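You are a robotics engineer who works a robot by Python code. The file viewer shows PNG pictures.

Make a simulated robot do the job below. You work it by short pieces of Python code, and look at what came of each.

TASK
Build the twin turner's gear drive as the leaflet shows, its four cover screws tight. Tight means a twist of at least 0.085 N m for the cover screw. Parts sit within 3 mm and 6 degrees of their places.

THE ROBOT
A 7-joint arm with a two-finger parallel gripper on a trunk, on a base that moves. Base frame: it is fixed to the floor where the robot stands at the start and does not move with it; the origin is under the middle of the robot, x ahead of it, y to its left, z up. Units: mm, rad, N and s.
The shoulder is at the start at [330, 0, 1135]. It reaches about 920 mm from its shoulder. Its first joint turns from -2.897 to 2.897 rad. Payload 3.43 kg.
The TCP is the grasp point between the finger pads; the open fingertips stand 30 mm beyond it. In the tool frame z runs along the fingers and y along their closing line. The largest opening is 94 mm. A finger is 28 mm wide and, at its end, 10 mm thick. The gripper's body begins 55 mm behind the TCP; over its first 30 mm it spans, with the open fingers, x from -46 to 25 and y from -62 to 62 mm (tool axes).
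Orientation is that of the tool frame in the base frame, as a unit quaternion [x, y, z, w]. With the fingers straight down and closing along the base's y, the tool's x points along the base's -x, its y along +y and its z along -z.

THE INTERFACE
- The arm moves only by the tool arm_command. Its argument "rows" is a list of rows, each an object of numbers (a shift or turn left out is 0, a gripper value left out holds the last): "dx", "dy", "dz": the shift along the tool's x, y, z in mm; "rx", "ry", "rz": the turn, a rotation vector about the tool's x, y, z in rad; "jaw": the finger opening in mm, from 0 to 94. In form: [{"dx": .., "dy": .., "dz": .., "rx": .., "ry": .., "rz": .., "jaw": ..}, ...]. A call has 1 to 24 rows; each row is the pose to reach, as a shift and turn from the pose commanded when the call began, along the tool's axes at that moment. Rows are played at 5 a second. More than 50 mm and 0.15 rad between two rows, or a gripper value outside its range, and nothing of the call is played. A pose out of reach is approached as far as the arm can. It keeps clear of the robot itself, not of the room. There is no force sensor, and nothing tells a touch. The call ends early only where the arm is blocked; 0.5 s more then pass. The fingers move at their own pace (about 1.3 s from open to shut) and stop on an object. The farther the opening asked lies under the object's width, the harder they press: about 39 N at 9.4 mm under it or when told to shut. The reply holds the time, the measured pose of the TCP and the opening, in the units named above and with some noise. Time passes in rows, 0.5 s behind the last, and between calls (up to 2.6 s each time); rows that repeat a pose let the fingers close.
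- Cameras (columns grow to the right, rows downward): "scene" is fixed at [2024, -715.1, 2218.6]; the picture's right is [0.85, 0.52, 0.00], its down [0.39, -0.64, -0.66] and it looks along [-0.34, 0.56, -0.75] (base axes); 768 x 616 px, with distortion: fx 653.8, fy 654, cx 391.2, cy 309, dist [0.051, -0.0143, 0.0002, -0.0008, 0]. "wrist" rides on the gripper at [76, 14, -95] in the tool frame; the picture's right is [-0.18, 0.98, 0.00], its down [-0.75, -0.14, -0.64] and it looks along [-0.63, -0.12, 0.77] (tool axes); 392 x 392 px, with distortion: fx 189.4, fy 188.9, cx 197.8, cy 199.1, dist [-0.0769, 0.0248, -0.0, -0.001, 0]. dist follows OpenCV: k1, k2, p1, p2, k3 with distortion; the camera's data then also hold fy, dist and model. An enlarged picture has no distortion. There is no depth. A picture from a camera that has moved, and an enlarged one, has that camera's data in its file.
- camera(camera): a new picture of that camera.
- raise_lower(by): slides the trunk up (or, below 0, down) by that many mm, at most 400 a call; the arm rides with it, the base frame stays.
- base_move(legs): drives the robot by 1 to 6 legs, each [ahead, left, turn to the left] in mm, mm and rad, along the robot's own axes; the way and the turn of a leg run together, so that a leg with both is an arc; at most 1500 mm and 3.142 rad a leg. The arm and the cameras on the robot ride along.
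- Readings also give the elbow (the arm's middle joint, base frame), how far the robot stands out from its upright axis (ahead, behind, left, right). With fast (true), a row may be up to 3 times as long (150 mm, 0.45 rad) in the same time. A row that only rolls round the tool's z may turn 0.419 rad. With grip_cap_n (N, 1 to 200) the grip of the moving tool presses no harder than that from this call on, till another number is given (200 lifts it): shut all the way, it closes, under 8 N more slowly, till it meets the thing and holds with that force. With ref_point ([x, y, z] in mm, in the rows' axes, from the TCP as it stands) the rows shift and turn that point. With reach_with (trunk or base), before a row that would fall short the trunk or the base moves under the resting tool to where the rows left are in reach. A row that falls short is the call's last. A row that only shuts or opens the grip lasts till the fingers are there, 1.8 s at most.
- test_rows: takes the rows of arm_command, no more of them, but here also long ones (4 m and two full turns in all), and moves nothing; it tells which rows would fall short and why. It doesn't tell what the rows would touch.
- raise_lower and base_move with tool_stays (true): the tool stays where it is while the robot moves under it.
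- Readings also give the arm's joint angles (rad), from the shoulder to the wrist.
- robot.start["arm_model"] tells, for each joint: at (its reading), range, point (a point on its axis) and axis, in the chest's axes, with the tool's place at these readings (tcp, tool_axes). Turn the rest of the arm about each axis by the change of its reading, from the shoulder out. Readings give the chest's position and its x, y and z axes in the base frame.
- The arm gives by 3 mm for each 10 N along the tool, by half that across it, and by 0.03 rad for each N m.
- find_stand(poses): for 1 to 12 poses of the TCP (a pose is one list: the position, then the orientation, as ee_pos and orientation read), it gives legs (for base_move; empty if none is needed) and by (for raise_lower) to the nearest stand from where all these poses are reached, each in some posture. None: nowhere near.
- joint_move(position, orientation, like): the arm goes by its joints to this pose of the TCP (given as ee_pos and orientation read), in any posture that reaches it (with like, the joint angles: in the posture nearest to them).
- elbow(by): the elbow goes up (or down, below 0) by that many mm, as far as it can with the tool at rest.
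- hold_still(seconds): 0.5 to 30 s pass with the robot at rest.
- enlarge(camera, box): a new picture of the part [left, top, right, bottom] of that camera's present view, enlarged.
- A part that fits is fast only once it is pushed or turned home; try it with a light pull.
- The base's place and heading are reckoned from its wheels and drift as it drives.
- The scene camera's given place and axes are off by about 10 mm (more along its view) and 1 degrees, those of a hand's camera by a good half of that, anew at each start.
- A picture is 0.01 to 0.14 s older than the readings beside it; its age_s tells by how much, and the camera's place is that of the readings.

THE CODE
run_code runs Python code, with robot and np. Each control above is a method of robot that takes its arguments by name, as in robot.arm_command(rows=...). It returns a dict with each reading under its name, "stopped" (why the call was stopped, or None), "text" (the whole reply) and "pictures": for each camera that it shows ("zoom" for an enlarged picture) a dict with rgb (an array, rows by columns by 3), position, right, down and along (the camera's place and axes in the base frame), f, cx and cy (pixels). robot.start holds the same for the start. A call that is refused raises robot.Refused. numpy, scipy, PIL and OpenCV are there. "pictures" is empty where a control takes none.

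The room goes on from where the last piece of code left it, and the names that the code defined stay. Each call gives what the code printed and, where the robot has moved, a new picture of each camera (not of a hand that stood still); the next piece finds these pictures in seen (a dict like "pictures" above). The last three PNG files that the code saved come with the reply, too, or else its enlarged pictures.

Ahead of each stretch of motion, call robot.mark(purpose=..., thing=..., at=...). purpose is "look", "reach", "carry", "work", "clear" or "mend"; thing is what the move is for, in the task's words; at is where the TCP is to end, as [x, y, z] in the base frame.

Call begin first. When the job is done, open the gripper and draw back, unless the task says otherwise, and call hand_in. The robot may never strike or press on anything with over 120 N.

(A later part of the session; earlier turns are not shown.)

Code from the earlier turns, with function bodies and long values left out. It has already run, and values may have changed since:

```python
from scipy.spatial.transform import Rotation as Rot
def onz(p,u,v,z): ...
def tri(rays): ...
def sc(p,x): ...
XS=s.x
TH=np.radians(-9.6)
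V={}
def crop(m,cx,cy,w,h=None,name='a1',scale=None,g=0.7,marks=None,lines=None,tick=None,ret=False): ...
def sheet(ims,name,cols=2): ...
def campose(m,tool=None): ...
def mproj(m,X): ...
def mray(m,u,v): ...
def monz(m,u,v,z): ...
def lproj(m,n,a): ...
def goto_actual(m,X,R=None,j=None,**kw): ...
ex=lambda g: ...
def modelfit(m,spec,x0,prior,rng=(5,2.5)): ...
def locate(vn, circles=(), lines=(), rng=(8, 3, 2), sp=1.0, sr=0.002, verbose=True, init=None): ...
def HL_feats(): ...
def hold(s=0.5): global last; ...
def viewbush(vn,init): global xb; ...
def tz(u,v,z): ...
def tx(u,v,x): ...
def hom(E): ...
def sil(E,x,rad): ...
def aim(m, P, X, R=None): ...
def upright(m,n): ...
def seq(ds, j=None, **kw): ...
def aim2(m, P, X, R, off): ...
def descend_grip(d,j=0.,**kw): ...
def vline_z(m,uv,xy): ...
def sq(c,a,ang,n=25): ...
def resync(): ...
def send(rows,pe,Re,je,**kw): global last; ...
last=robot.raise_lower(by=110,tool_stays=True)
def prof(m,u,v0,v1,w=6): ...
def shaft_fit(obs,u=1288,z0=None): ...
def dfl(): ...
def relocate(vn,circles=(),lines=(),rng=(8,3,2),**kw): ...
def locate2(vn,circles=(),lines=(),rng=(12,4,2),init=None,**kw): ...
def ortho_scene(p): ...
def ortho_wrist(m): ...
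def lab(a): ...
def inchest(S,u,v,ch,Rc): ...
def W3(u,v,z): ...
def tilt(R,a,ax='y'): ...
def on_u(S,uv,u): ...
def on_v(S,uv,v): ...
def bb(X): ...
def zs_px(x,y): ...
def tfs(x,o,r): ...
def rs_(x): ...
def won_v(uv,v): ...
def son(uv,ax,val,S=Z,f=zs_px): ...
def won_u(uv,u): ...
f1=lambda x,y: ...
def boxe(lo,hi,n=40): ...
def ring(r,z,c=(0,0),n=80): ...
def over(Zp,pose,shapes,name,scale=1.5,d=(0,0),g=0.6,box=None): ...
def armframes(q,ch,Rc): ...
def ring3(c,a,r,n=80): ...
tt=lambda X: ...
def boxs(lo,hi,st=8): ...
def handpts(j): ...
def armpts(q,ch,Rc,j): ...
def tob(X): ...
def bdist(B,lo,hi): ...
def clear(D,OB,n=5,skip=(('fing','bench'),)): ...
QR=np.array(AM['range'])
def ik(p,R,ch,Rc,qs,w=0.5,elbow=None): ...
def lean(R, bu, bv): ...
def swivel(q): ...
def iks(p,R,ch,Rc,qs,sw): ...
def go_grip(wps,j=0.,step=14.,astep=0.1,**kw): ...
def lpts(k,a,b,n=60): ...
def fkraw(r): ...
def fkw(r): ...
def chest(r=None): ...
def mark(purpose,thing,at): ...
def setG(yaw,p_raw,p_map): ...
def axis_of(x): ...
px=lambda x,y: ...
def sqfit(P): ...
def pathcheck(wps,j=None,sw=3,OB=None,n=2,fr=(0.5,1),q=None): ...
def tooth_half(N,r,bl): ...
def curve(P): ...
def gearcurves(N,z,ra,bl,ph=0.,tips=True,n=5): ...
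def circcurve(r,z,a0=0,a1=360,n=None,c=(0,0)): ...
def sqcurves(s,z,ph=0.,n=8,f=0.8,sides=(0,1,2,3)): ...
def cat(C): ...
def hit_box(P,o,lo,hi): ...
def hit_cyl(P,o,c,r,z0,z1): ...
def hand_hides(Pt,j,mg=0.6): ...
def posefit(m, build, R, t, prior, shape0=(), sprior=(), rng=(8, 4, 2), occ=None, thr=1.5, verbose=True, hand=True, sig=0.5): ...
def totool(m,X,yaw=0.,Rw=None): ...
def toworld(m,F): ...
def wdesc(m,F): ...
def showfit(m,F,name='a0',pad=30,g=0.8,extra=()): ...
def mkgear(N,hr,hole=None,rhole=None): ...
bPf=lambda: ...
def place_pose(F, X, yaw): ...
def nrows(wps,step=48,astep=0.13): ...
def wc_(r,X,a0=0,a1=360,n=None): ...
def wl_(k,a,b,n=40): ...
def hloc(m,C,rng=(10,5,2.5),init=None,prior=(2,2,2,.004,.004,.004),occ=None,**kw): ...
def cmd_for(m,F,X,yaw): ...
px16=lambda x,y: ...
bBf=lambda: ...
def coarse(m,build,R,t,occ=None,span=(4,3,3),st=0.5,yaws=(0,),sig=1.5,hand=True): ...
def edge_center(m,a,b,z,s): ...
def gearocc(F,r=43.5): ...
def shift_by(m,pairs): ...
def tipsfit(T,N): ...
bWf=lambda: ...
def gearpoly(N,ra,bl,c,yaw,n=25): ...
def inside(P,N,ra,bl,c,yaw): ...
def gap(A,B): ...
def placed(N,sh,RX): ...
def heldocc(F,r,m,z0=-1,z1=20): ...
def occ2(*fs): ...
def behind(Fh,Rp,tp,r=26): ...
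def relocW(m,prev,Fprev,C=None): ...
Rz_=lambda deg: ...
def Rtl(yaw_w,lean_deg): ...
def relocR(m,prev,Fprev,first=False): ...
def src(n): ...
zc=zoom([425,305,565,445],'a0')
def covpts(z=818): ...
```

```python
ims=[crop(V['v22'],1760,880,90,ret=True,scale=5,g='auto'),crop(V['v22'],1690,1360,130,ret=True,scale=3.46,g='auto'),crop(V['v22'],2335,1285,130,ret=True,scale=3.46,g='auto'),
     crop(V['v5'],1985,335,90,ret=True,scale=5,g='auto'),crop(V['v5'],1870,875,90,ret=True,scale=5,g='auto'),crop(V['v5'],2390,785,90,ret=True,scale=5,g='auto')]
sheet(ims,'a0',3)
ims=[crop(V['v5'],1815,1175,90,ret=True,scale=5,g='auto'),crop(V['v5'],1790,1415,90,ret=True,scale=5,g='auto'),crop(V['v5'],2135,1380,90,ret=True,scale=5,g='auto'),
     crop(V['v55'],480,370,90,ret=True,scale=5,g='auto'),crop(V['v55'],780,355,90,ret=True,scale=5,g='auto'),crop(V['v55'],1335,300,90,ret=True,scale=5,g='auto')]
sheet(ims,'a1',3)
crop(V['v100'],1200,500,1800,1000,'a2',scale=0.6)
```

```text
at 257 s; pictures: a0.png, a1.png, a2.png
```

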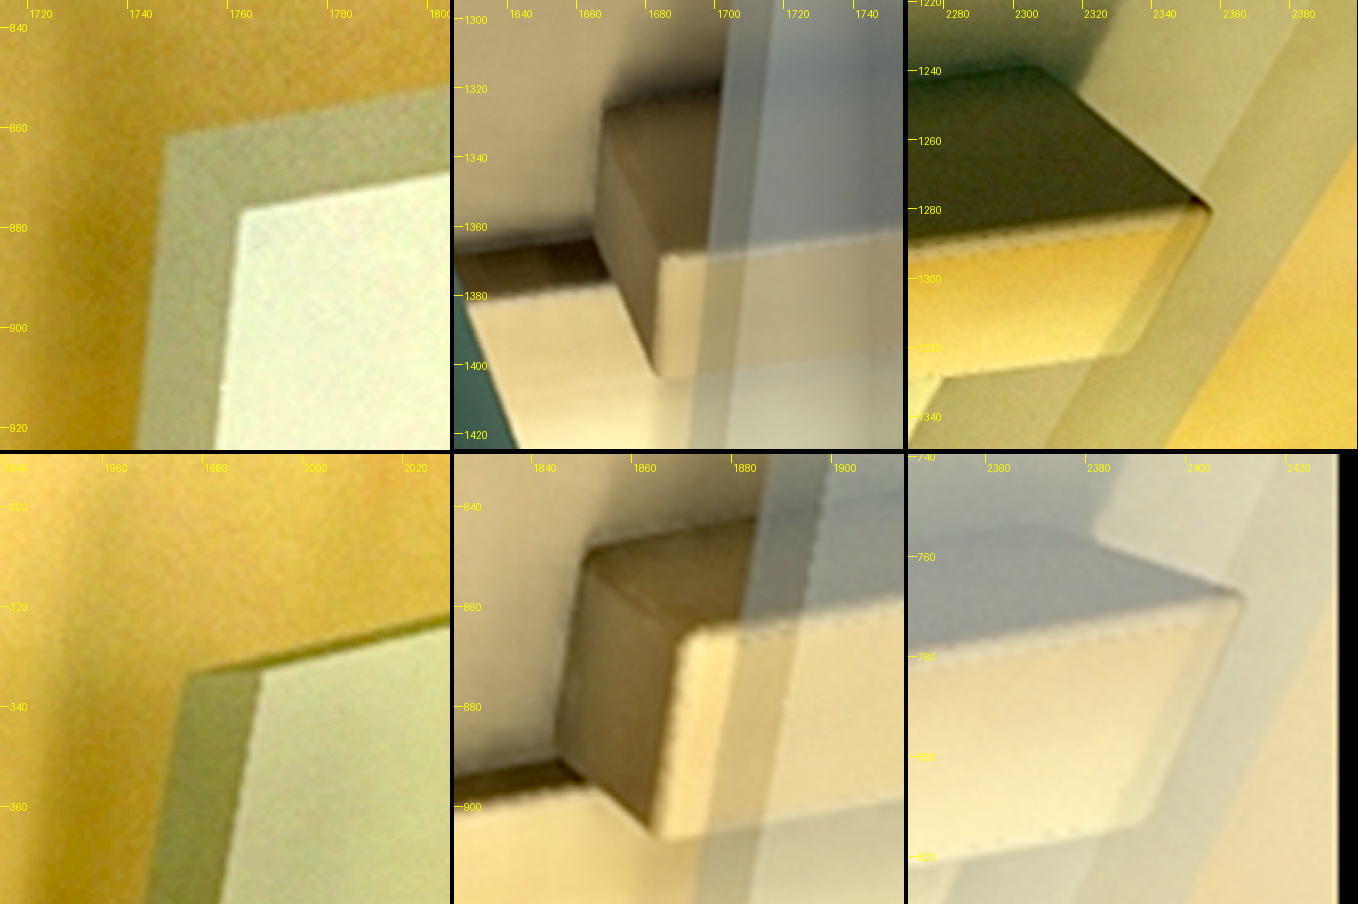

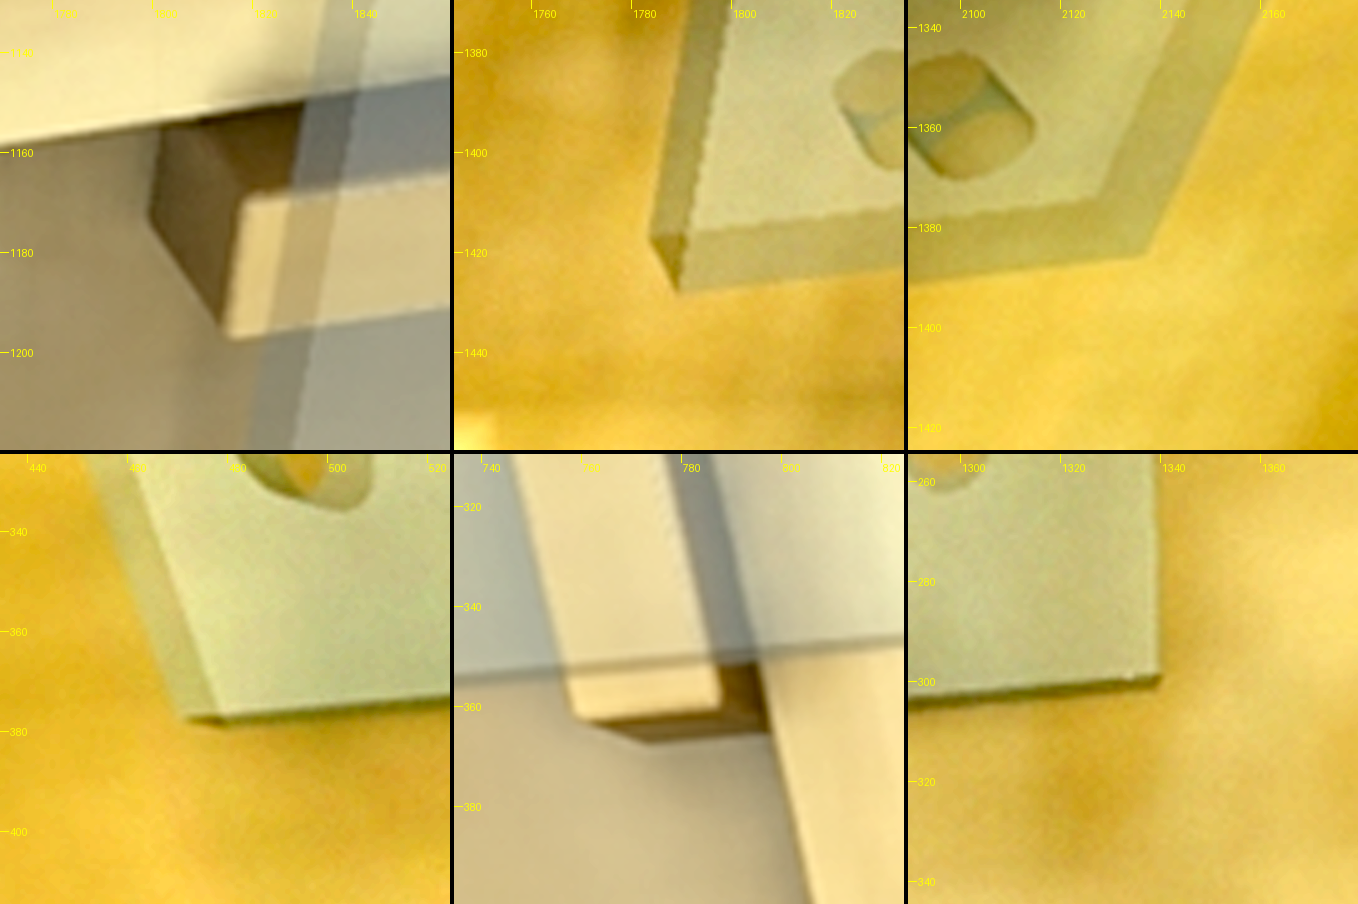

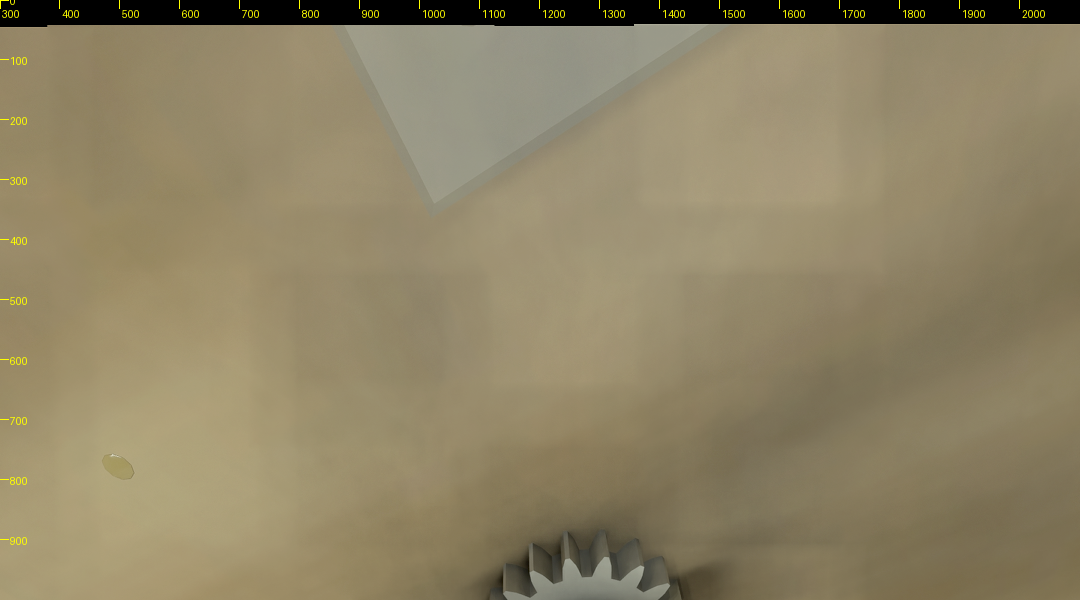

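```python
F_={ 'covLF_top':[('v22',1763,876.7),('v5',1992,332.8),('v55',470.8,377)],
 'covLF_bot':[('v22',1747.8,861.8),('v5',1977,333.8),('v55',479.3,379)],
 'covRF_top':[('v5',1785.5,1428),('v55',1340,298.5)],
 'railL_FLbot':[('v22',1667.5,1324),('v5',1851,848.5),('v55',773,367)],
 'railL_FLtop':[('v22',1684,1367.5),('v5',1870,864.5),('v55',758,362.5)],
 'railL_FRtop':[('v22',1683,1404),('v5',1864,906.5),('v55',788,360.5)],
 'railL_BLtop':[('v22',2358,1279),('v5',2412,768)],
}
for k,obs in F_.items():
    X,e=tri([mray(V[n],u,v) for n,u,v in obs]);print(k,bb(X),np.round(e,2))
for n,u,v,z in [('v22',1667.5,1324,800.3),('v5',1851,848.5,800.3),('v55',773,367,800.3)]:
    print(n,bb(monz(V[n],u,v,z)))
for z in (812,814,816,818,820):
    print(z,[bb(monz(V[n],u,v,z)) for n,u,v in [('v5',1992,332.8),('v5',1789.8,1428),('v5',2137,1385.5),('v55',470.8,377),('v55',1340,298.5),('v100',1025,362)]])
```

```text
covLF_top [306.6 234.8 819.4] [0.32 1.04 1.15]
covLF_bot [306.5 234.7 813.9] [0.15 0.96 1.02]
covRF_top [637.5 234.2 820.3] [0.38 0.38]
railL_FLbot [416.5 232.6 800.1] [0.19 1.06 1.16]
railL_FLtop [416.1 232.1 813.6] [0.33 0.91 0.85]
railL_FRtop [427.8 232.3 813.8] [0.44 0.96 1.2 ]
railL_BLtop [415.1 361.9 814.9] [0.19 0.19]
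v22 [416.5 232.7 800.3]
v5 [416.  233.5 800.3]
v55 [417.2 231.5 800.3]
812 [array([306.5, 239.5, 812. ]), array([648.3, 240.6, 812. ]), array([648.2, 369.8, 812. ]), array([303.1, 234.9, 812. ]), array([638., 235., 812.]), array([640.8, 357.3, 812. ])]
814 [array([306.4, 238.4, 814. ]), array([645.8, 239.5, 814. ]), array([645.7, 367.9, 814. ]), array([304.3, 234.6, 814. ]), array([637.9, 234.7, 814. ]), array([640.4, 356.9, 814. ])]
816 [array([306.2, 237.4, 816. ]), array([643.3, 238.5, 816. ]), array([643.1, 366. , 816. ]), array([305.5, 234.3, 816. ]), array([637.8, 234.4, 816. ]), array([640. , 356.5, 816. ])]
818 [array([306.1, 236.4, 818. ]), array([640.7, 237.4, 818. ]), array([640.6, 364. , 818. ]), array([306.6, 234. , 818. ]), array([637.7, 234.1, 818. ]), array([639.5, 356.2, 818. ])]
820 [array([305.9, 235.3, 820. ]), array([638.2, 236.4, 820. ]), array([638.1, 362.1, 820. ]), array([307.8, 233.7, 820. ]), array([637.6, 233.9, 820. ]), array([639.1, 355.8, 820. ])]
at 257 s; pictures: none, as the robot has not moved
```

```python
m=V['v107']
crop(m,1250,1200,1500,1300,'a0',scale=0.75)
crop(V['v23'],1285,1250,700,800,'a1',scale=1.3)
print(QR, last['joint angles'])
print(robot.start['arm_model'])
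print(last['text'])
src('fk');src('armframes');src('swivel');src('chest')
```

```text
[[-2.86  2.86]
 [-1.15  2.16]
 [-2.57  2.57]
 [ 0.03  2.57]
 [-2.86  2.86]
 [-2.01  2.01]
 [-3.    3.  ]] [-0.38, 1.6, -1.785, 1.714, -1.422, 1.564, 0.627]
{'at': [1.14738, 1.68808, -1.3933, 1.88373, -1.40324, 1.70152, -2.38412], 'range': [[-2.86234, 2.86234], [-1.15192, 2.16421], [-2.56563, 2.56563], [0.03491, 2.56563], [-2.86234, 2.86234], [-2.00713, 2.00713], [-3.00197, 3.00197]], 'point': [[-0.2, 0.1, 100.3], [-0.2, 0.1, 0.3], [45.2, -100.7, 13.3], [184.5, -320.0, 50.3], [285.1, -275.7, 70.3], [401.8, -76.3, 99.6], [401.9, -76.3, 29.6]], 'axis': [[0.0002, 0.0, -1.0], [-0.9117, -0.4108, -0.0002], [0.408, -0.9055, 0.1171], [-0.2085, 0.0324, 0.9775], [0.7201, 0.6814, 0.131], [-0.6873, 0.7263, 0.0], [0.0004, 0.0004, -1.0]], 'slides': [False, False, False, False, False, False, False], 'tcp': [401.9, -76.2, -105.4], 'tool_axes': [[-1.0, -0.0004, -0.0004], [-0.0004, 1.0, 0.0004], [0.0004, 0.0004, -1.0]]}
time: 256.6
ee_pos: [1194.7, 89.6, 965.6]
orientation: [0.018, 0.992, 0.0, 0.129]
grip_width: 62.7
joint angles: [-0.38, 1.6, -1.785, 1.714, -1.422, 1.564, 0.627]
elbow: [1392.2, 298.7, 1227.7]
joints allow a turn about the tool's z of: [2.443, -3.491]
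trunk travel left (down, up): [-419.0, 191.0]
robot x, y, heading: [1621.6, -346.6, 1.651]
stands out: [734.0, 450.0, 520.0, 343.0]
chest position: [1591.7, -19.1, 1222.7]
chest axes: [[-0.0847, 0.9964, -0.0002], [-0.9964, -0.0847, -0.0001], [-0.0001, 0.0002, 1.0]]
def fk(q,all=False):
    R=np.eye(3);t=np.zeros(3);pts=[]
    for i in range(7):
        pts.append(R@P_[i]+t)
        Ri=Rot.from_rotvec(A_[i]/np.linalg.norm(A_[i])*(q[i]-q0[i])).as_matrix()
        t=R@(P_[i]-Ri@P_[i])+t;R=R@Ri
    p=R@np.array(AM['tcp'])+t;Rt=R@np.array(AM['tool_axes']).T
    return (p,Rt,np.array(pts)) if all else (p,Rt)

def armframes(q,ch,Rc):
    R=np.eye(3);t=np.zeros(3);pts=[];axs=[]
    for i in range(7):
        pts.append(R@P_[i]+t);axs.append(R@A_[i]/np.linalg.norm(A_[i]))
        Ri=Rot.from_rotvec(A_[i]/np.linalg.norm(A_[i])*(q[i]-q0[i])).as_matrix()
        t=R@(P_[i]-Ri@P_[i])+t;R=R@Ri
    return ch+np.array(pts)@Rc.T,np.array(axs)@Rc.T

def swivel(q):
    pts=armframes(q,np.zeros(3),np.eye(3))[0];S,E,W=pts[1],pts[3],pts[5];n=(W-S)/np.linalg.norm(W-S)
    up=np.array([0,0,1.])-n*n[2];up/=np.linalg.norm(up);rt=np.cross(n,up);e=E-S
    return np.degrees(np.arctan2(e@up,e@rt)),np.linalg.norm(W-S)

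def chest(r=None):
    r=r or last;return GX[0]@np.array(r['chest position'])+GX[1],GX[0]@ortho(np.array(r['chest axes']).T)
at 257 s; pictures: a0.png, a1.png
```

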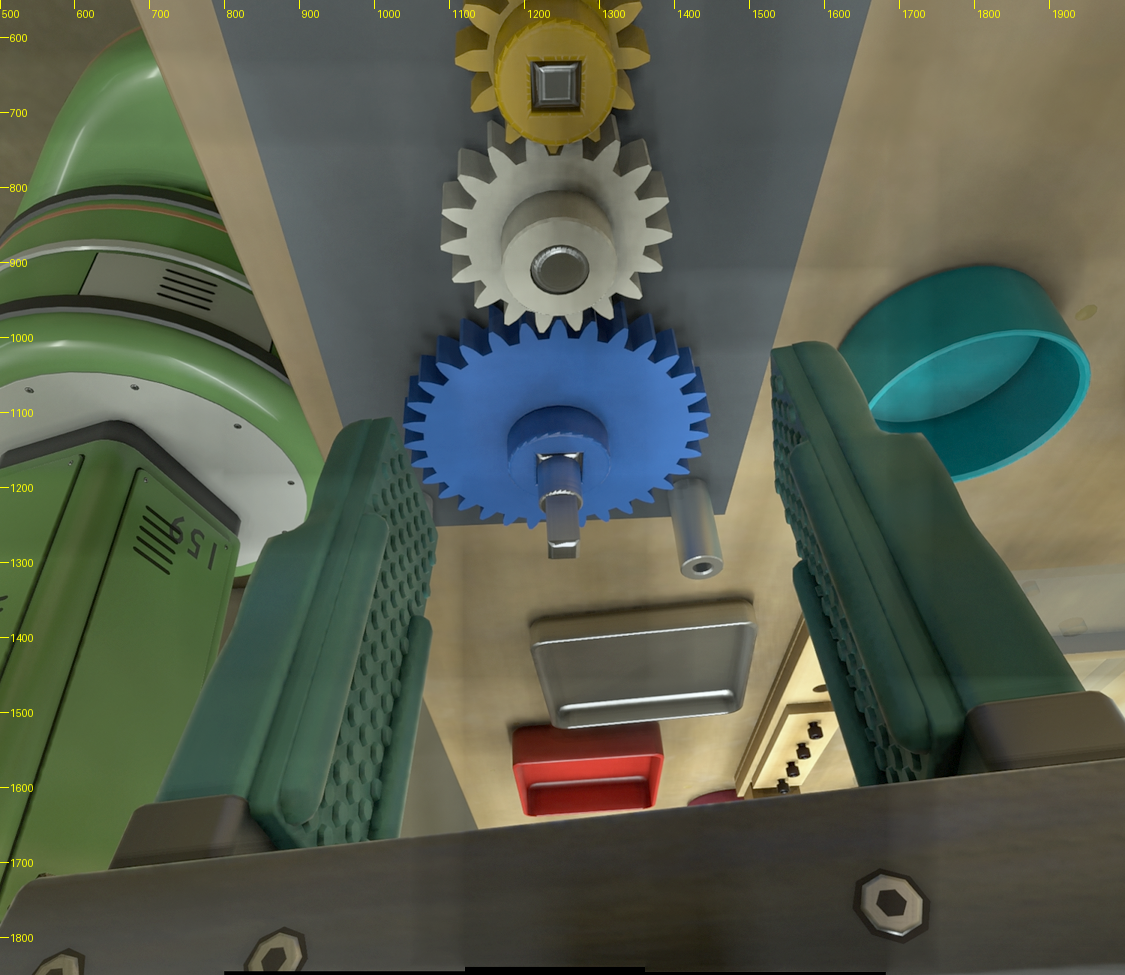

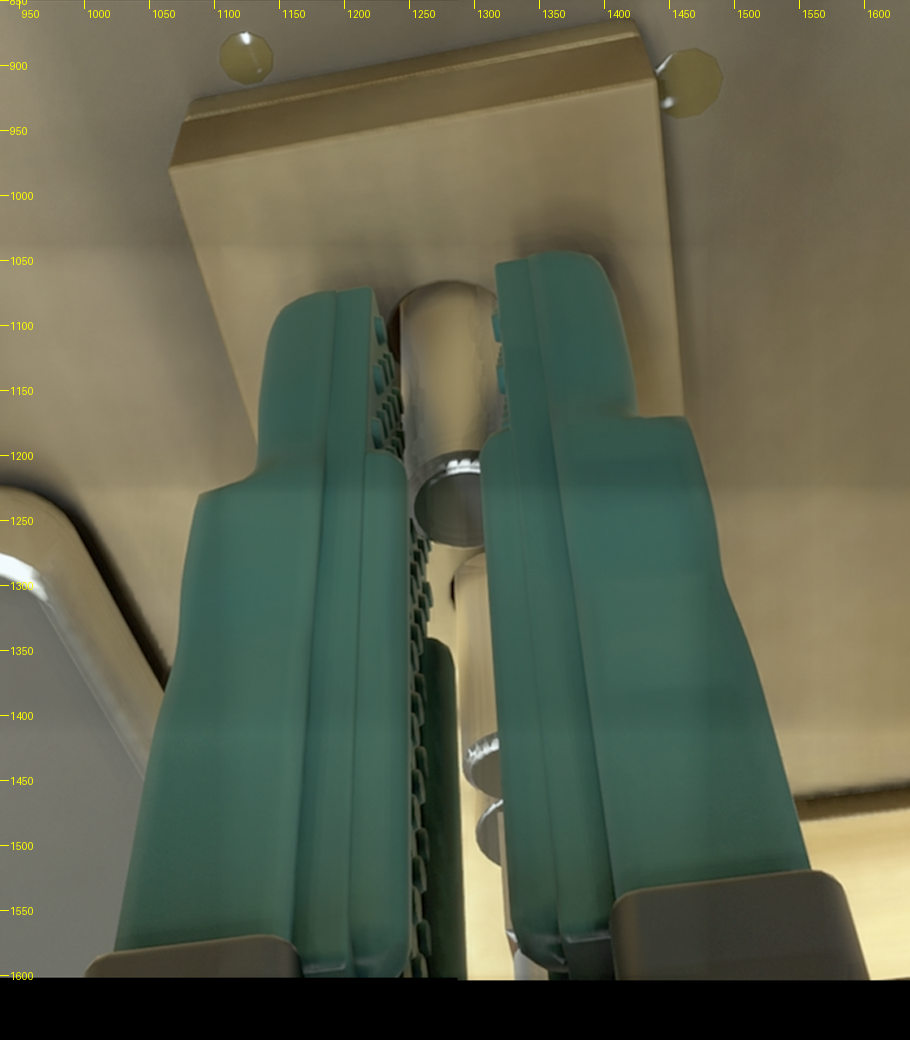

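```python
def seg(a,b,n=30,e=0.03):
    a=np.array(a,float);b=np.array(b,float);return [curve(a+np.linspace(e,1-e,n)[:,None]*(b-a))]
def covcurves(L=331.,Wd=125.,T=6.,a=100.8,r1=7.5,bx=151.,by=47.2,r2=4.2,holes=True,zs=(0,1)):
    C=[]
    for z in [T*k for k in zs]:
        c=[(-L/2,-Wd/2,z),(L/2,-Wd/2,z),(L/2,Wd/2,z),(-L/2,Wd/2,z)]
        for i in range(4): C+=seg(c[i],c[(i+1)%4],80 if i%2==0 else 40)
        if holes:
            for s in (-1,1):
                C+=circcurve(r1,z,0,355,40,c=(s*a,0))
                for t in (-1,1): C+=circcurve(r2,z,0,350,24,c=(s*bx,t*by))
    return C
COV0=W3(472.2,297.5,814.2)
FC={}
for n in ['v5','v22','v47','v55']:
    m=V[n];R,t=totool(m,COV0,TH)
    F=posefit(m,covcurves,R,t,(3,3,1.,.004,.004,.01),(331,125,6,100.8,7.5,151,47.2,4.2),(2,3,.5,1,1,1,1,.7),rng=(12,6,3,2),thr=0.5)
    Rw,X=toworld(m,F);print(bb(X),np.degrees(np.arctan2(Rw[1,0],Rw[0,0])-TH),wdesc(m,F));FC[n]=F
showfit(V['v5'],FC['v5'],'a0');showfit(V['v22'],FC['v22'],'a1');showfit(V['v47'],FC['v47'],'a2')
```

```text
posefit v5 t [-108.89  219.33  196.16] drot deg [-0.04 -0.09  0.09] shape [331.83 125.73   6.   100.57   6.79 150.83  47.26   3.59] n 678/685/700 rms 0.19
[471.7 298.4 814.3] 0.0909564211852136 (array([1671.39,  307.57,  814.32]), 'yaw -9.51', 'tilt', array([-0.08,  0.06]))
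posefit v22 t [-155.69  135.89   70.85] drot deg [-0.02 -0.01  0.09] shape [331.92 125.87   6.02 100.48   6.79 150.85  47.32   3.59] n 304/305/313 rms 0.16
[472.3 297.8 814.4] 0.09448128738120784 (array([1671.83,  306.88,  814.43]), 'yaw -9.51', 'tilt', array([-0.01,  0.03]))
posefit v47 t [-40.52 136.42  99.21] drot deg [-0.05 -0.05  0.04] shape [332.16 125.97   6.02 100.68   6.8  151.    47.35   3.61] n 504/509/525 rms 0.22
[471.3 296.8 814.6] 0.03568152559942602 (array([1670.7 ,  306.05,  814.6 ]), 'yaw -9.56', 'tilt', array([-0.04,  0.05]))
posefit v55 t [ 172.85 -108.88  449.21] drot deg [-0.13  0.09  0.06] shape [330.23 125.19   5.92 100.1    6.77 150.16  47.07   3.59] n 449/457/484 rms 0.26
[472.5 296.3 813.6] 0.05618636186277869 (array([1671.77,  305.4 ,  813.63]), 'yaw -9.54', 'tilt', array([0.11, 0.11]))
at 257 s; pictures: a0.png, a1.png, a2.png
```

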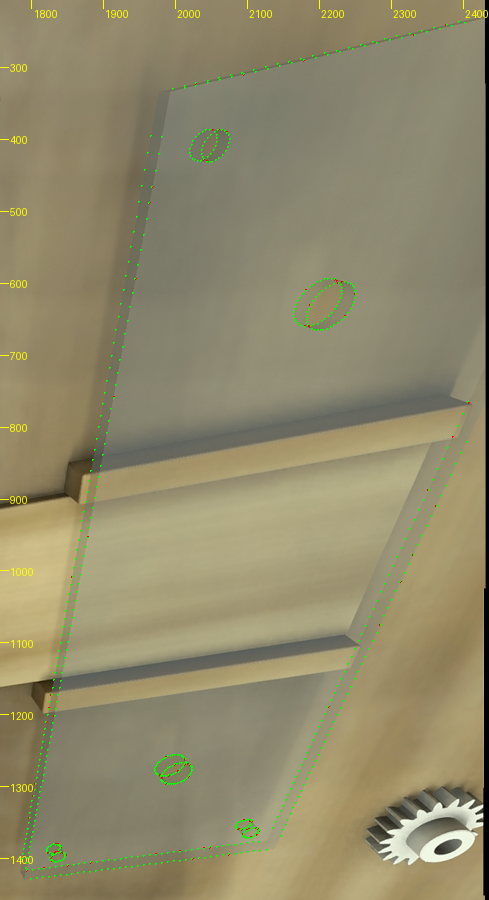

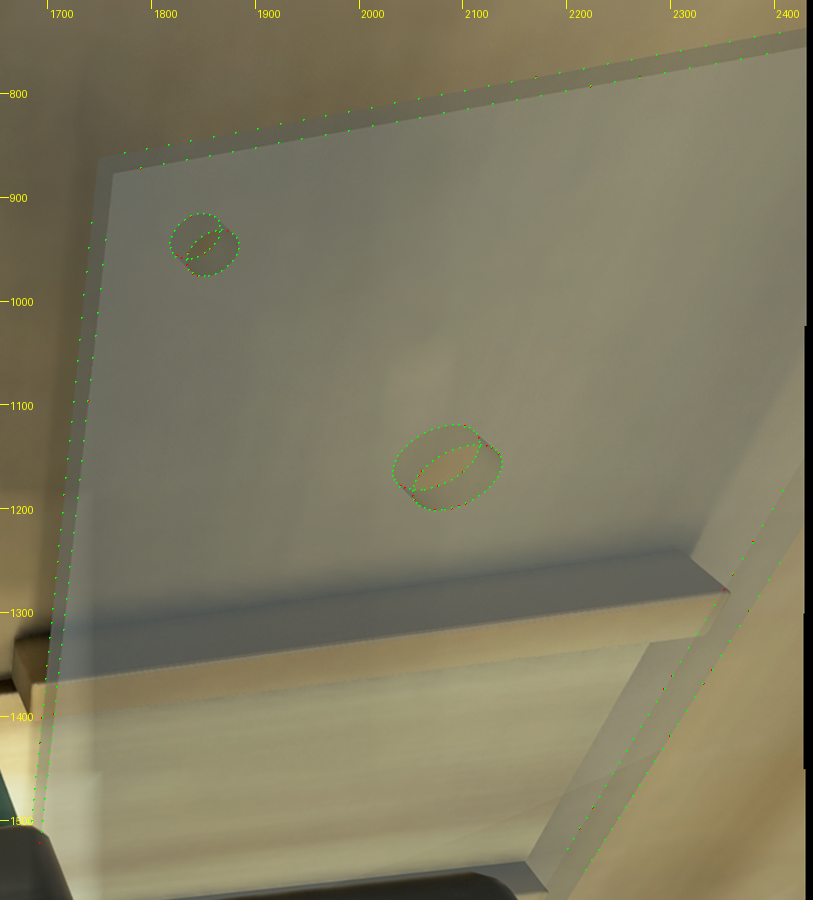

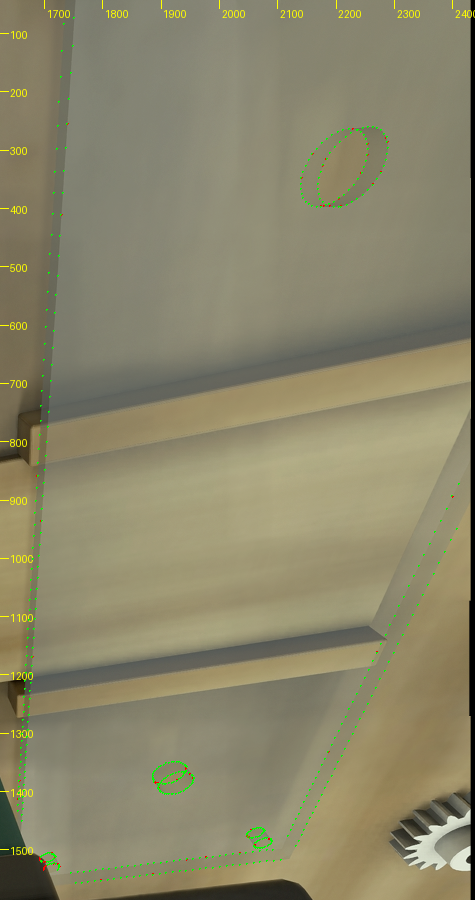

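```python
CV=dict(L=332.,Wd=126.,T=6.,a=100.6,r1=6.8,bx=151.,by=47.3,r2=3.6)
cov=lambda **k:covcurves(**dict(CV,**k))
COV=W3(471.8,297.5,814.3);CY=np.radians(-9.53);RCV=Rot.from_euler('z',CY).as_matrix()
def c2w(P): return np.array(P,float)@RCV.T+COV
def w2c(X): return (np.array(X,float)-COV)@RCV
VC={}
for n in ['v5','v22','v30','v41','v42','v47','v48','v55']:
    m=dict(V[n]);m.pop('tool',None);R,t=totool(m,COV,CY)
    F=posefit(m,cov,R,t,(3,3,2.,.004,.004,.006),rng=(12,6,3,2),thr=0.5)
    Rn=RCV@F['R'].T;m['tool']=(COV-Rn@F['t'],Rn);VC[n]=m
    print('   ',(m['tool'][0]-m['fk'][0]).round(2))
for k,obs in F_.items():
    X,e=tri([mray(VC[n],u,v) for n,u,v in obs]);print(k,w2c(X).round(2),np.round(e,2))
crop(VC['v47'],1300,1250,900,700,'a0',scale=1.3)
crop(VC['v48'],1300,1300,900,900,'a1',scale=1.2)
crop(VC['v5'],1600,1250,400,500,'a2',scale=2)
```

```text
posefit v5 t [-109.03  219.52  196.41] drot deg [-0.13 -0.1   0.02] shape [] n 668/677/700 rms 0.22
    [ 0.19 -1.56 -0.04]
posefit v22 t [-155.74  135.81   70.66] drot deg [-0.16 -0.08  0.  ] shape [] n 304/305/313 rms 0.25
    [-0.96 -0.31 -0.73]
posefit v30 t [-116.25  135.37   73.82] drot deg [ 0.02  0.04 -0.11] shape [] n 94/94/94 rms 0.25
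    [ 0.16 -0.35  0.16]
posefit v41 t [-76.42 135.11  98.33] drot deg [-0.15 -0.05 -0.01] shape [] n 129/130/133 rms 0.15
    [-0.87 -0.3   1.75]
Traceback (most recent call last):
  File "code224", line 9, in <module>
    F=posefit(m,cov,R,t,(3,3,2.,.004,.004,.006),rng=(12,6,3,2),thr=0.5)
  File "code156", line 49, in posefit
    idx=np.where(ok)[0];e,w=edges(m,uv[idx],nr[idx],rg);k=w>thr;idx=idx[k];e=e[k];nn=nr[idx]
                            ~~~~~^^^^^^^^^^^^^^^^^^^^^^
  File "code26", line 24, in edges
    x0,y0=np.maximum(X.reshape(-1,2).min(0).astype(int)-8,0);x1,y1=X.reshape(-1,2).max(0).astype(int)+9
                     ~~~~~~~~~~~~~~~~~~~^^^
ValueError: zero-size array to reduction operation minimum which has no identity
at 257 s; pictures: none, as the robot has not moved
```

```python
for n in ['v47','v55']:
    m=dict(V[n]);m.pop('tool',None);R,t=totool(m,COV,CY)
    F=posefit(m,cov,R,t,(3,3,2.,.004,.004,.006),rng=(12,6,3,2),thr=0.5)
    Rn=RCV@F['R'].T;m['tool']=(COV-Rn@F['t'],Rn);VC[n]=m
    print('   ',(m['tool'][0]-m['fk'][0]).round(2))
for k,obs in F_.items():
    X,e=tri([mray(VC[n],u,v) for n,u,v in obs]);print(k,w2c(X).round(2),np.round(e,2))
crop(VC['v47'],1300,1150,900,900,'a0',scale=1.2)
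crop(V['v48'],1300,1200,900,900,'a1',scale=1.2)
crop(VC['v5'],1600,1250,400,500,'a2',scale=2)
```

```text
posefit v47 t [-40.45 136.39  99.16] drot deg [-0.09 -0.07 -0.05] shape [] n 505/509/525 rms 0.24
    [ 0.89  0.39 -0.51]
posefit v55 t [ 173.39 -109.53  452.36] drot deg [-0.12  0.16 -0.  ] shape [] n 455/464/484 rms 0.27
    [-1.14 -0.39  3.65]
covLF_top [-165.93  -62.78    5.58] [0.06 0.08 0.03]
covLF_bot [-166.04  -62.86   -0.  ] [0.12 0.07 0.11]
covRF_top [166.25 -63.41   5.15] [0.57 0.57]
railL_FLbot [-55.91 -64.95 -14.33] [0.11 0.16 0.11]
railL_FLtop [-56.34 -65.48  -0.73] [0.12 0.18 0.27]
railL_FRtop [-44.65 -65.33  -0.63] [0.19 0.08 0.11]
railL_BLtop [-55.88  65.36  -0.76] [0.04 0.04]
at 257 s; pictures: a0.png, a1.png, a2.png
```

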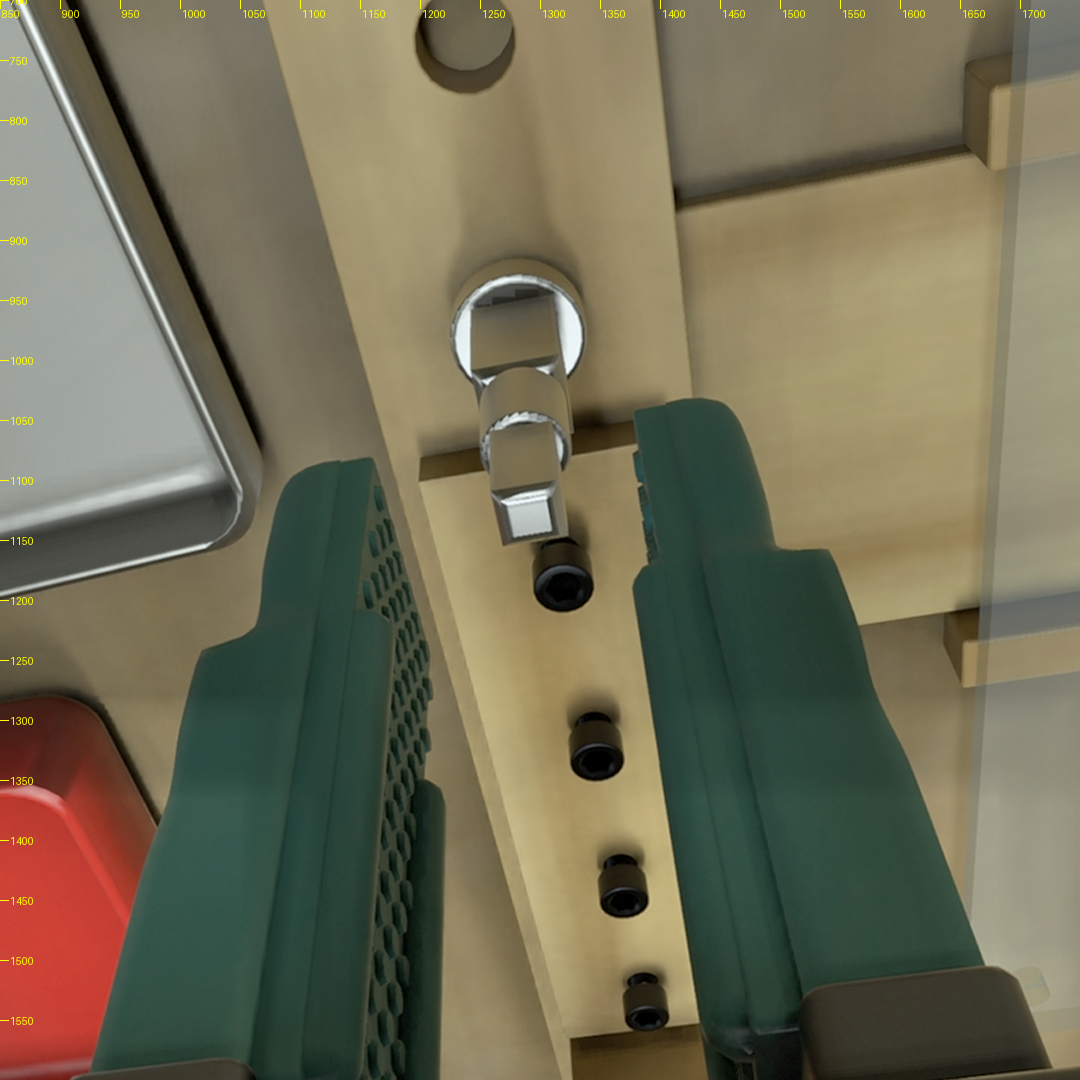

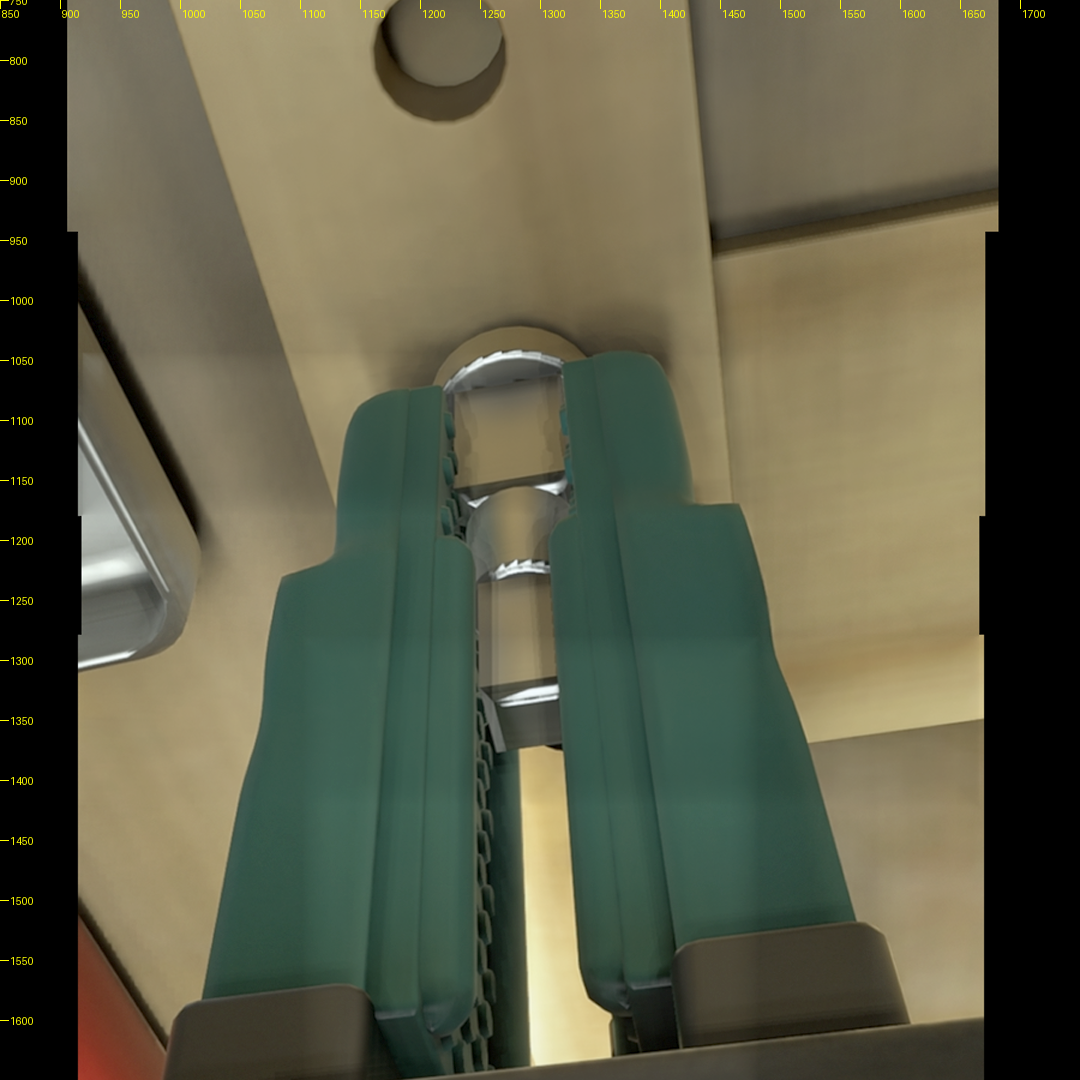

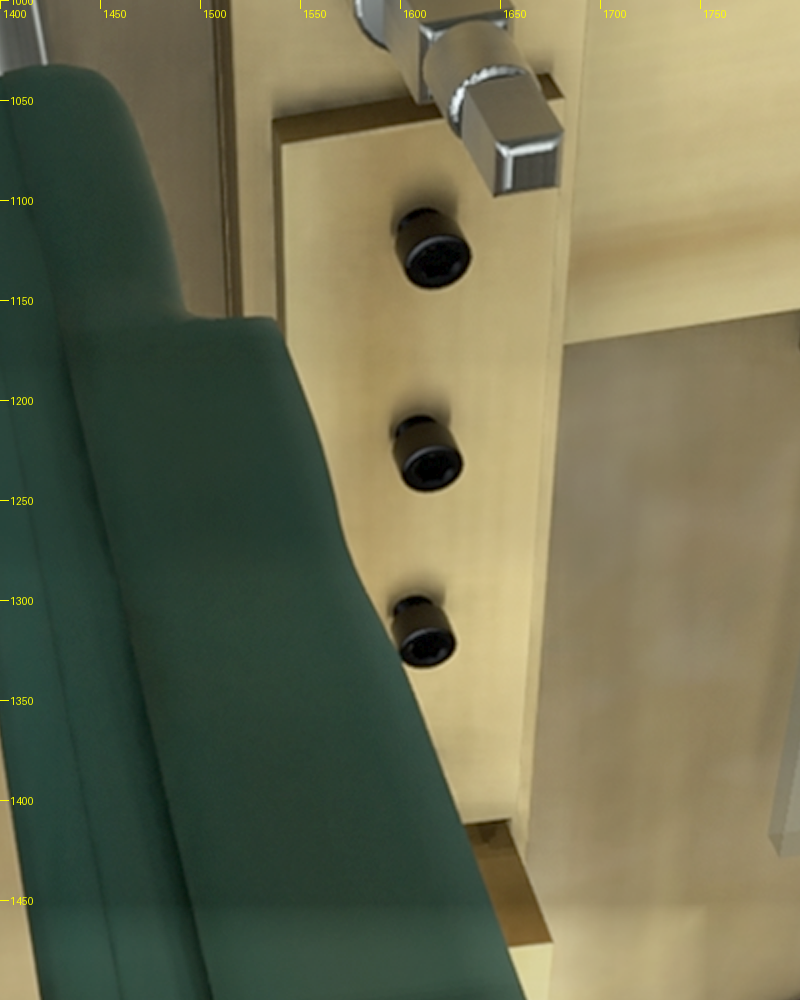

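```python
ims=[crop(VC['v47'],1319,1180,90,ret=True,scale=5,g=0.4),crop(VC['v47'],1346,1320,90,ret=True,scale=5,g=0.4),crop(VC['v5'],1616,1125,60,ret=True,scale=7.5,g=0.4),
     crop(VC['v55'],932,569,50,ret=True,scale=9,g=0.5),crop(VC['v55'],1029,561,50,ret=True,scale=9,g=0.5),crop(VC['v55'],1226,546,50,ret=True,scale=9,g=0.5)]
sheet(ims,'a0',3)
ims=[crop(VC['v47'],1670,810,130,ret=True,scale=3.46,g='auto'),crop(VC['v47'],1420,865,90,ret=True,scale=5,g='auto'),crop(VC['v47'],1205,1090,90,ret=True,scale=5,g='auto'),
     crop(VC['v5'],1545,1065,60,ret=True,scale=7.5,g='auto'),crop(VC['v5'],1675,1045,60,ret=True,scale=7.5,g='auto'),crop(VC['v55'],890,515,60,ret=True,scale=7.5,g='auto')]
sheet(ims,'a1',3)
crop(VC['v55'],1200,560,560,460,'a2',scale=1.8)
```

```text
at 257 s; pictures: a0.png, a1.png, a2.png
```

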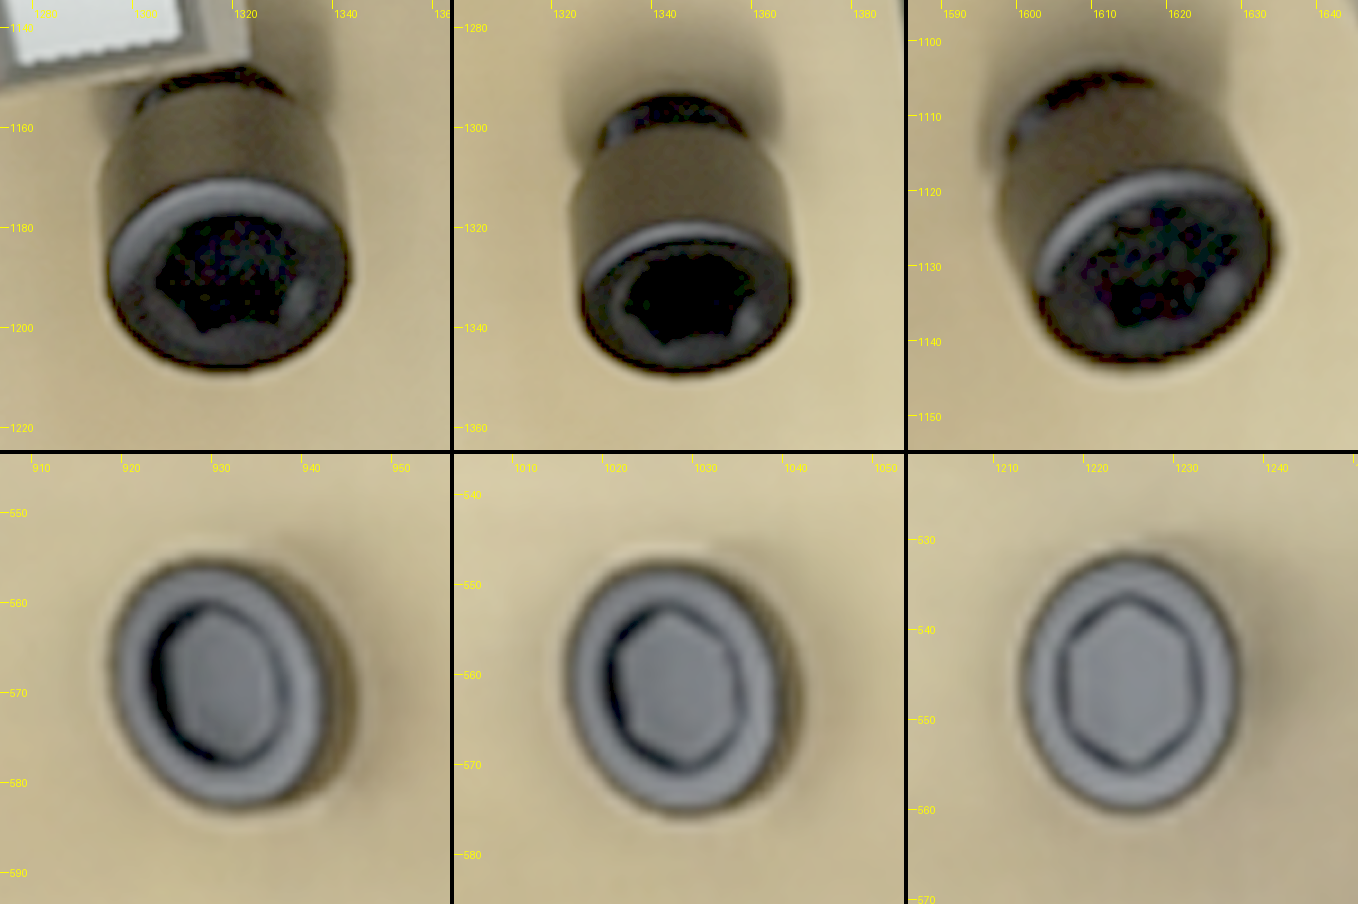

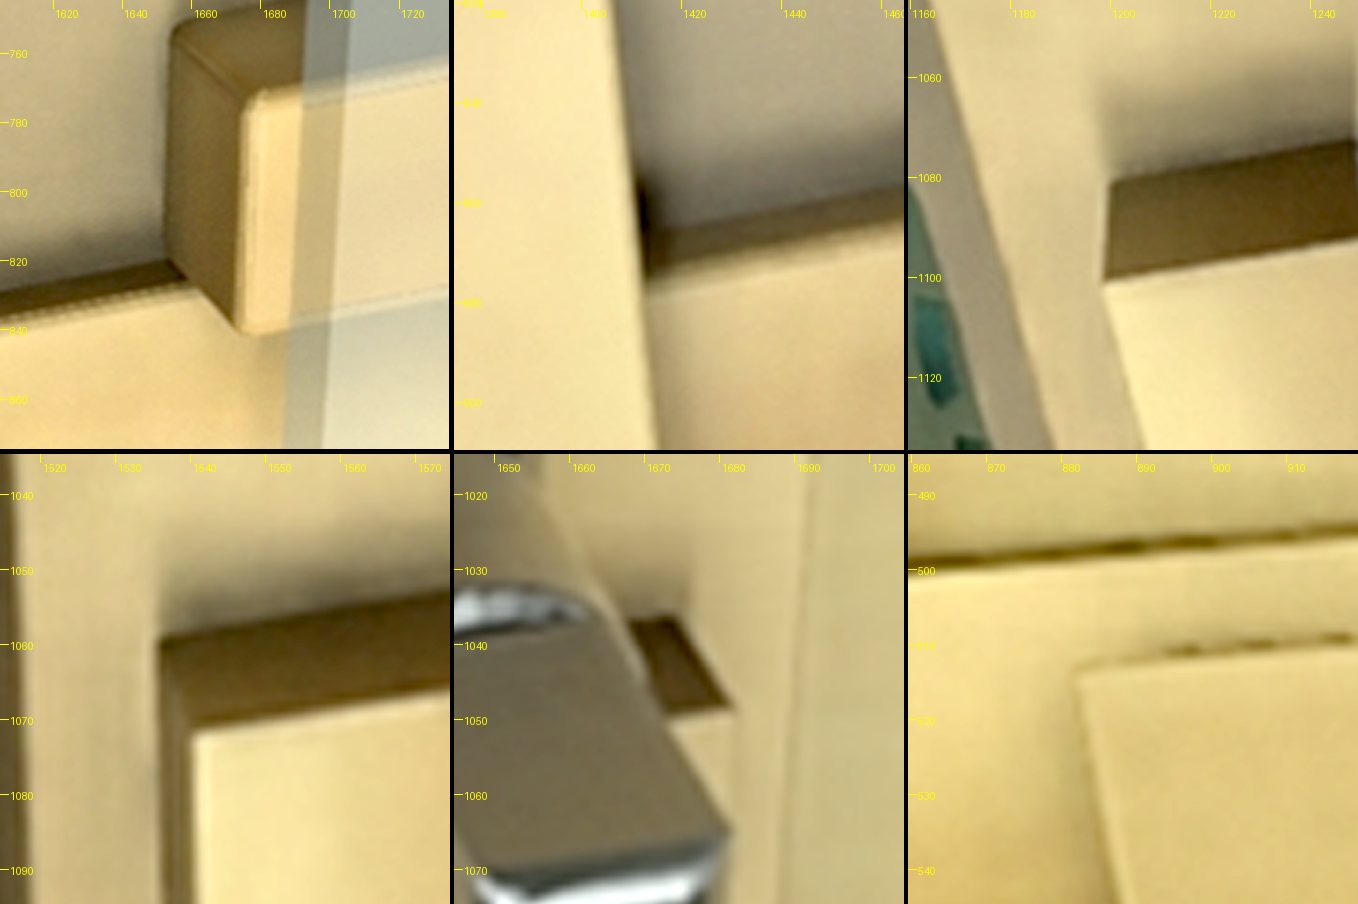

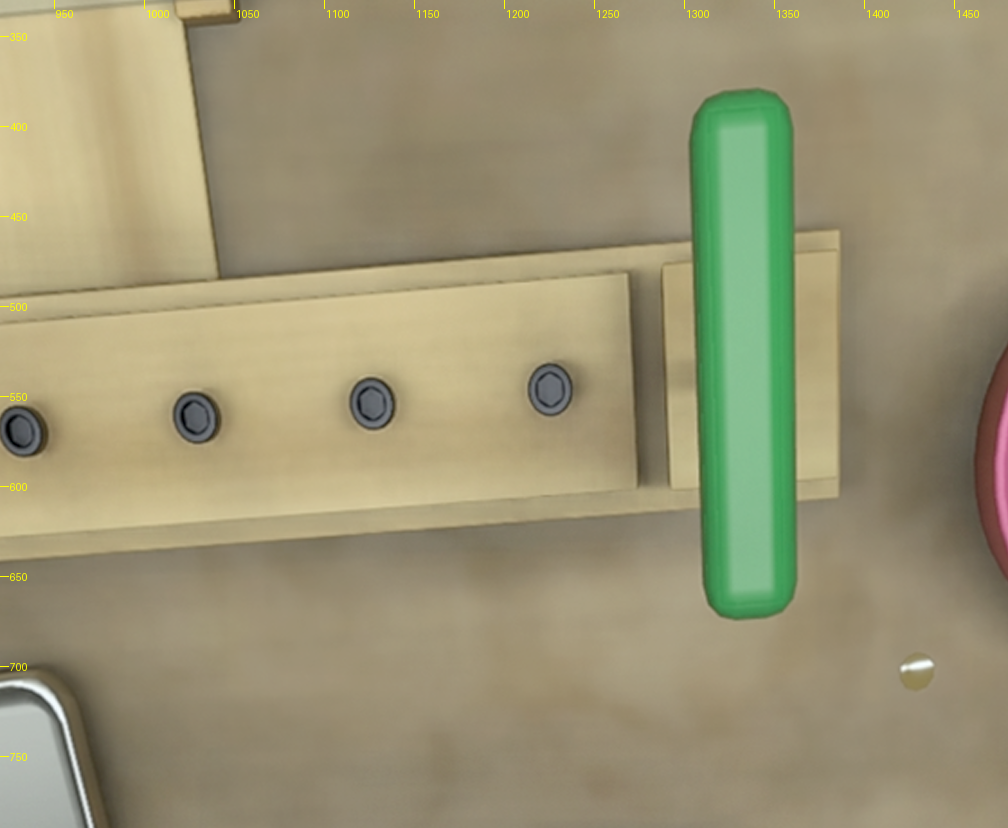

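```python
G_={'s1top':[('v47',1319.5,1190.5),('v5',1619,1131.3),('v55',930.5,568.6)],
    's2top':[('v47',1347.8,1335),('v5',1615.5,1233),('v55',1027.5,561.5)],
    's3top':[('v47',1370,1451),('v5',1613,1322.5),('v55',1126,553.8)],
    's4top':[('v47',1389,1547),('v55',1225.3,545.8)],
    'blkLFbot':[('v47',1200.3,1081),('v5',1536,1059)],
    'blkLFtop':[('v47',1198.5,1101),('v5',1540.5,1072)],
    'blkLBtop':[('v5',1682,1048.5),('v55',882,513)],
}
for k,obs in G_.items():
    X,e=tri([mray(VC[n],u,v) for n,u,v in obs]);print(k,w2c(X).round(2),bb(X),np.round(e,2))
def onplane(m,u,v,ax,val):
    o,r=mray(m,u,v);o=w2c(o);r=r@RCV;return (o+r*(val-o[ax])/r[ax]).round(2)
print('board bottom',onplane(VC['v47'],1630,824.5,2,-14.2),onplane(VC['v47'],1440,861,2,-14.2),onplane(VC['v22'],1645,1365.5,2,-14.2))
print('board top',onplane(VC['v47'],1630,833,0,-44.3),onplane(VC['v47'],1440,871,0,-44.3),onplane(VC['v22'],1645,1379.5,0,-44.3))
print('board back',onplane(VC['v22'],2280,1329,2,-10),onplane(VC['v22'],2163,1541,2,-10))
print('rack back edge',onplane(VC['v47'],1408,840,2,5.6),onplane(VC['v55'],880,498,2,5.6),onplane(VC['v55'],1386,458,2,5.6),onplane(VC['v55'],1386,606,2,5.6))
print('rail R',onplane(VC['v5'],1818,1168.5,2,-.5),onplane(VC['v5'],1815,1197.5,2,-.5),onplane(VC['v5'],2258,1103,2,-.5))
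for z in (80,90,100): print('key',z,[onplane(VC['v55'],u,v,2,z) for u,v in [(1332,379),(1337,673),(1305,520),(1362,520)]])
S=sc(zc,XS)
print('key scene',[bb(onz(S,u,v,900)) for u,v in [(510,390),(435,475)]],bb(onz(S,460,497,850)))
```

```text
s1top [   1.   -135.88   22.06] [473.  161.6 836.4] [0.08 0.11 0.11]
s2top [  40.03 -135.95   21.79] [512.  161.6 836.1] [0.32 0.31 0.02]
s3top [  79.37 -135.97   21.46] [551.3 161.6 835.8] [0.16 0.16 0.04]
s4top [ 118.74 -135.91   21.26] [590.7 161.7 835.6] [0.05 0.05]
blkLFbot [ -17.03 -155.81    4.46] [455.  141.7 818.8] [0.09 0.09]
blkLFtop [ -16.81 -155.98   11.57] [455.2 141.5 825.9] [0.06 0.06]
blkLBtop [ -16.94 -115.98   11.64] [455.  181.5 825.9] [0.01 0.01]
board bottom [-43.71 -68.92 -14.2 ] [ -43.83 -103.95  -14.2 ] [-43.67 -69.47 -14.2 ]
board top [-44.3  -70.44  -8.65] [ -44.3  -104.76   -8.15] [-44.3  -70.84  -9.41]
board back [-32.77  65.98 -10.  ] [ 46.34  66.86 -10.  ]
rack back edge [ -55.98 -111.08    5.6 ] [ -18.32 -110.76    5.6 ] [ 182.95 -111.4     5.6 ] [ 183.04 -161.11    5.6 ]
rail R [ 44.15 -65.77  -0.5 ] [ 56.21 -65.12  -0.5 ] [44.51 65.43 -0.5 ]
key 80 [array([159.13, -93.54,  80.  ]), array([ 158.83, -178.08,   80.  ]), array([ 148.93, -130.84,   80.  ]), array([ 168.43, -132.14,   80.  ])]
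key 90 [array([158.66, -94.58,  90.  ]), array([ 158.38, -177.22,   90.  ]), array([ 148.7 , -131.04,   90.  ]), array([ 167.76, -132.31,   90.  ])]
key 100 [array([158.2 , -95.61, 100.  ]), array([ 157.92, -176.37,  100.  ]), array([ 148.46, -131.24,  100.  ]), array([ 167.09, -132.49,  100.  ])]
key scene [array([623.5, 207.6, 900. ]), array([624.4, 136. , 900. ])] [629.2 163.4 850. ]
at 257 s; pictures: none, as the robot has not moved
```

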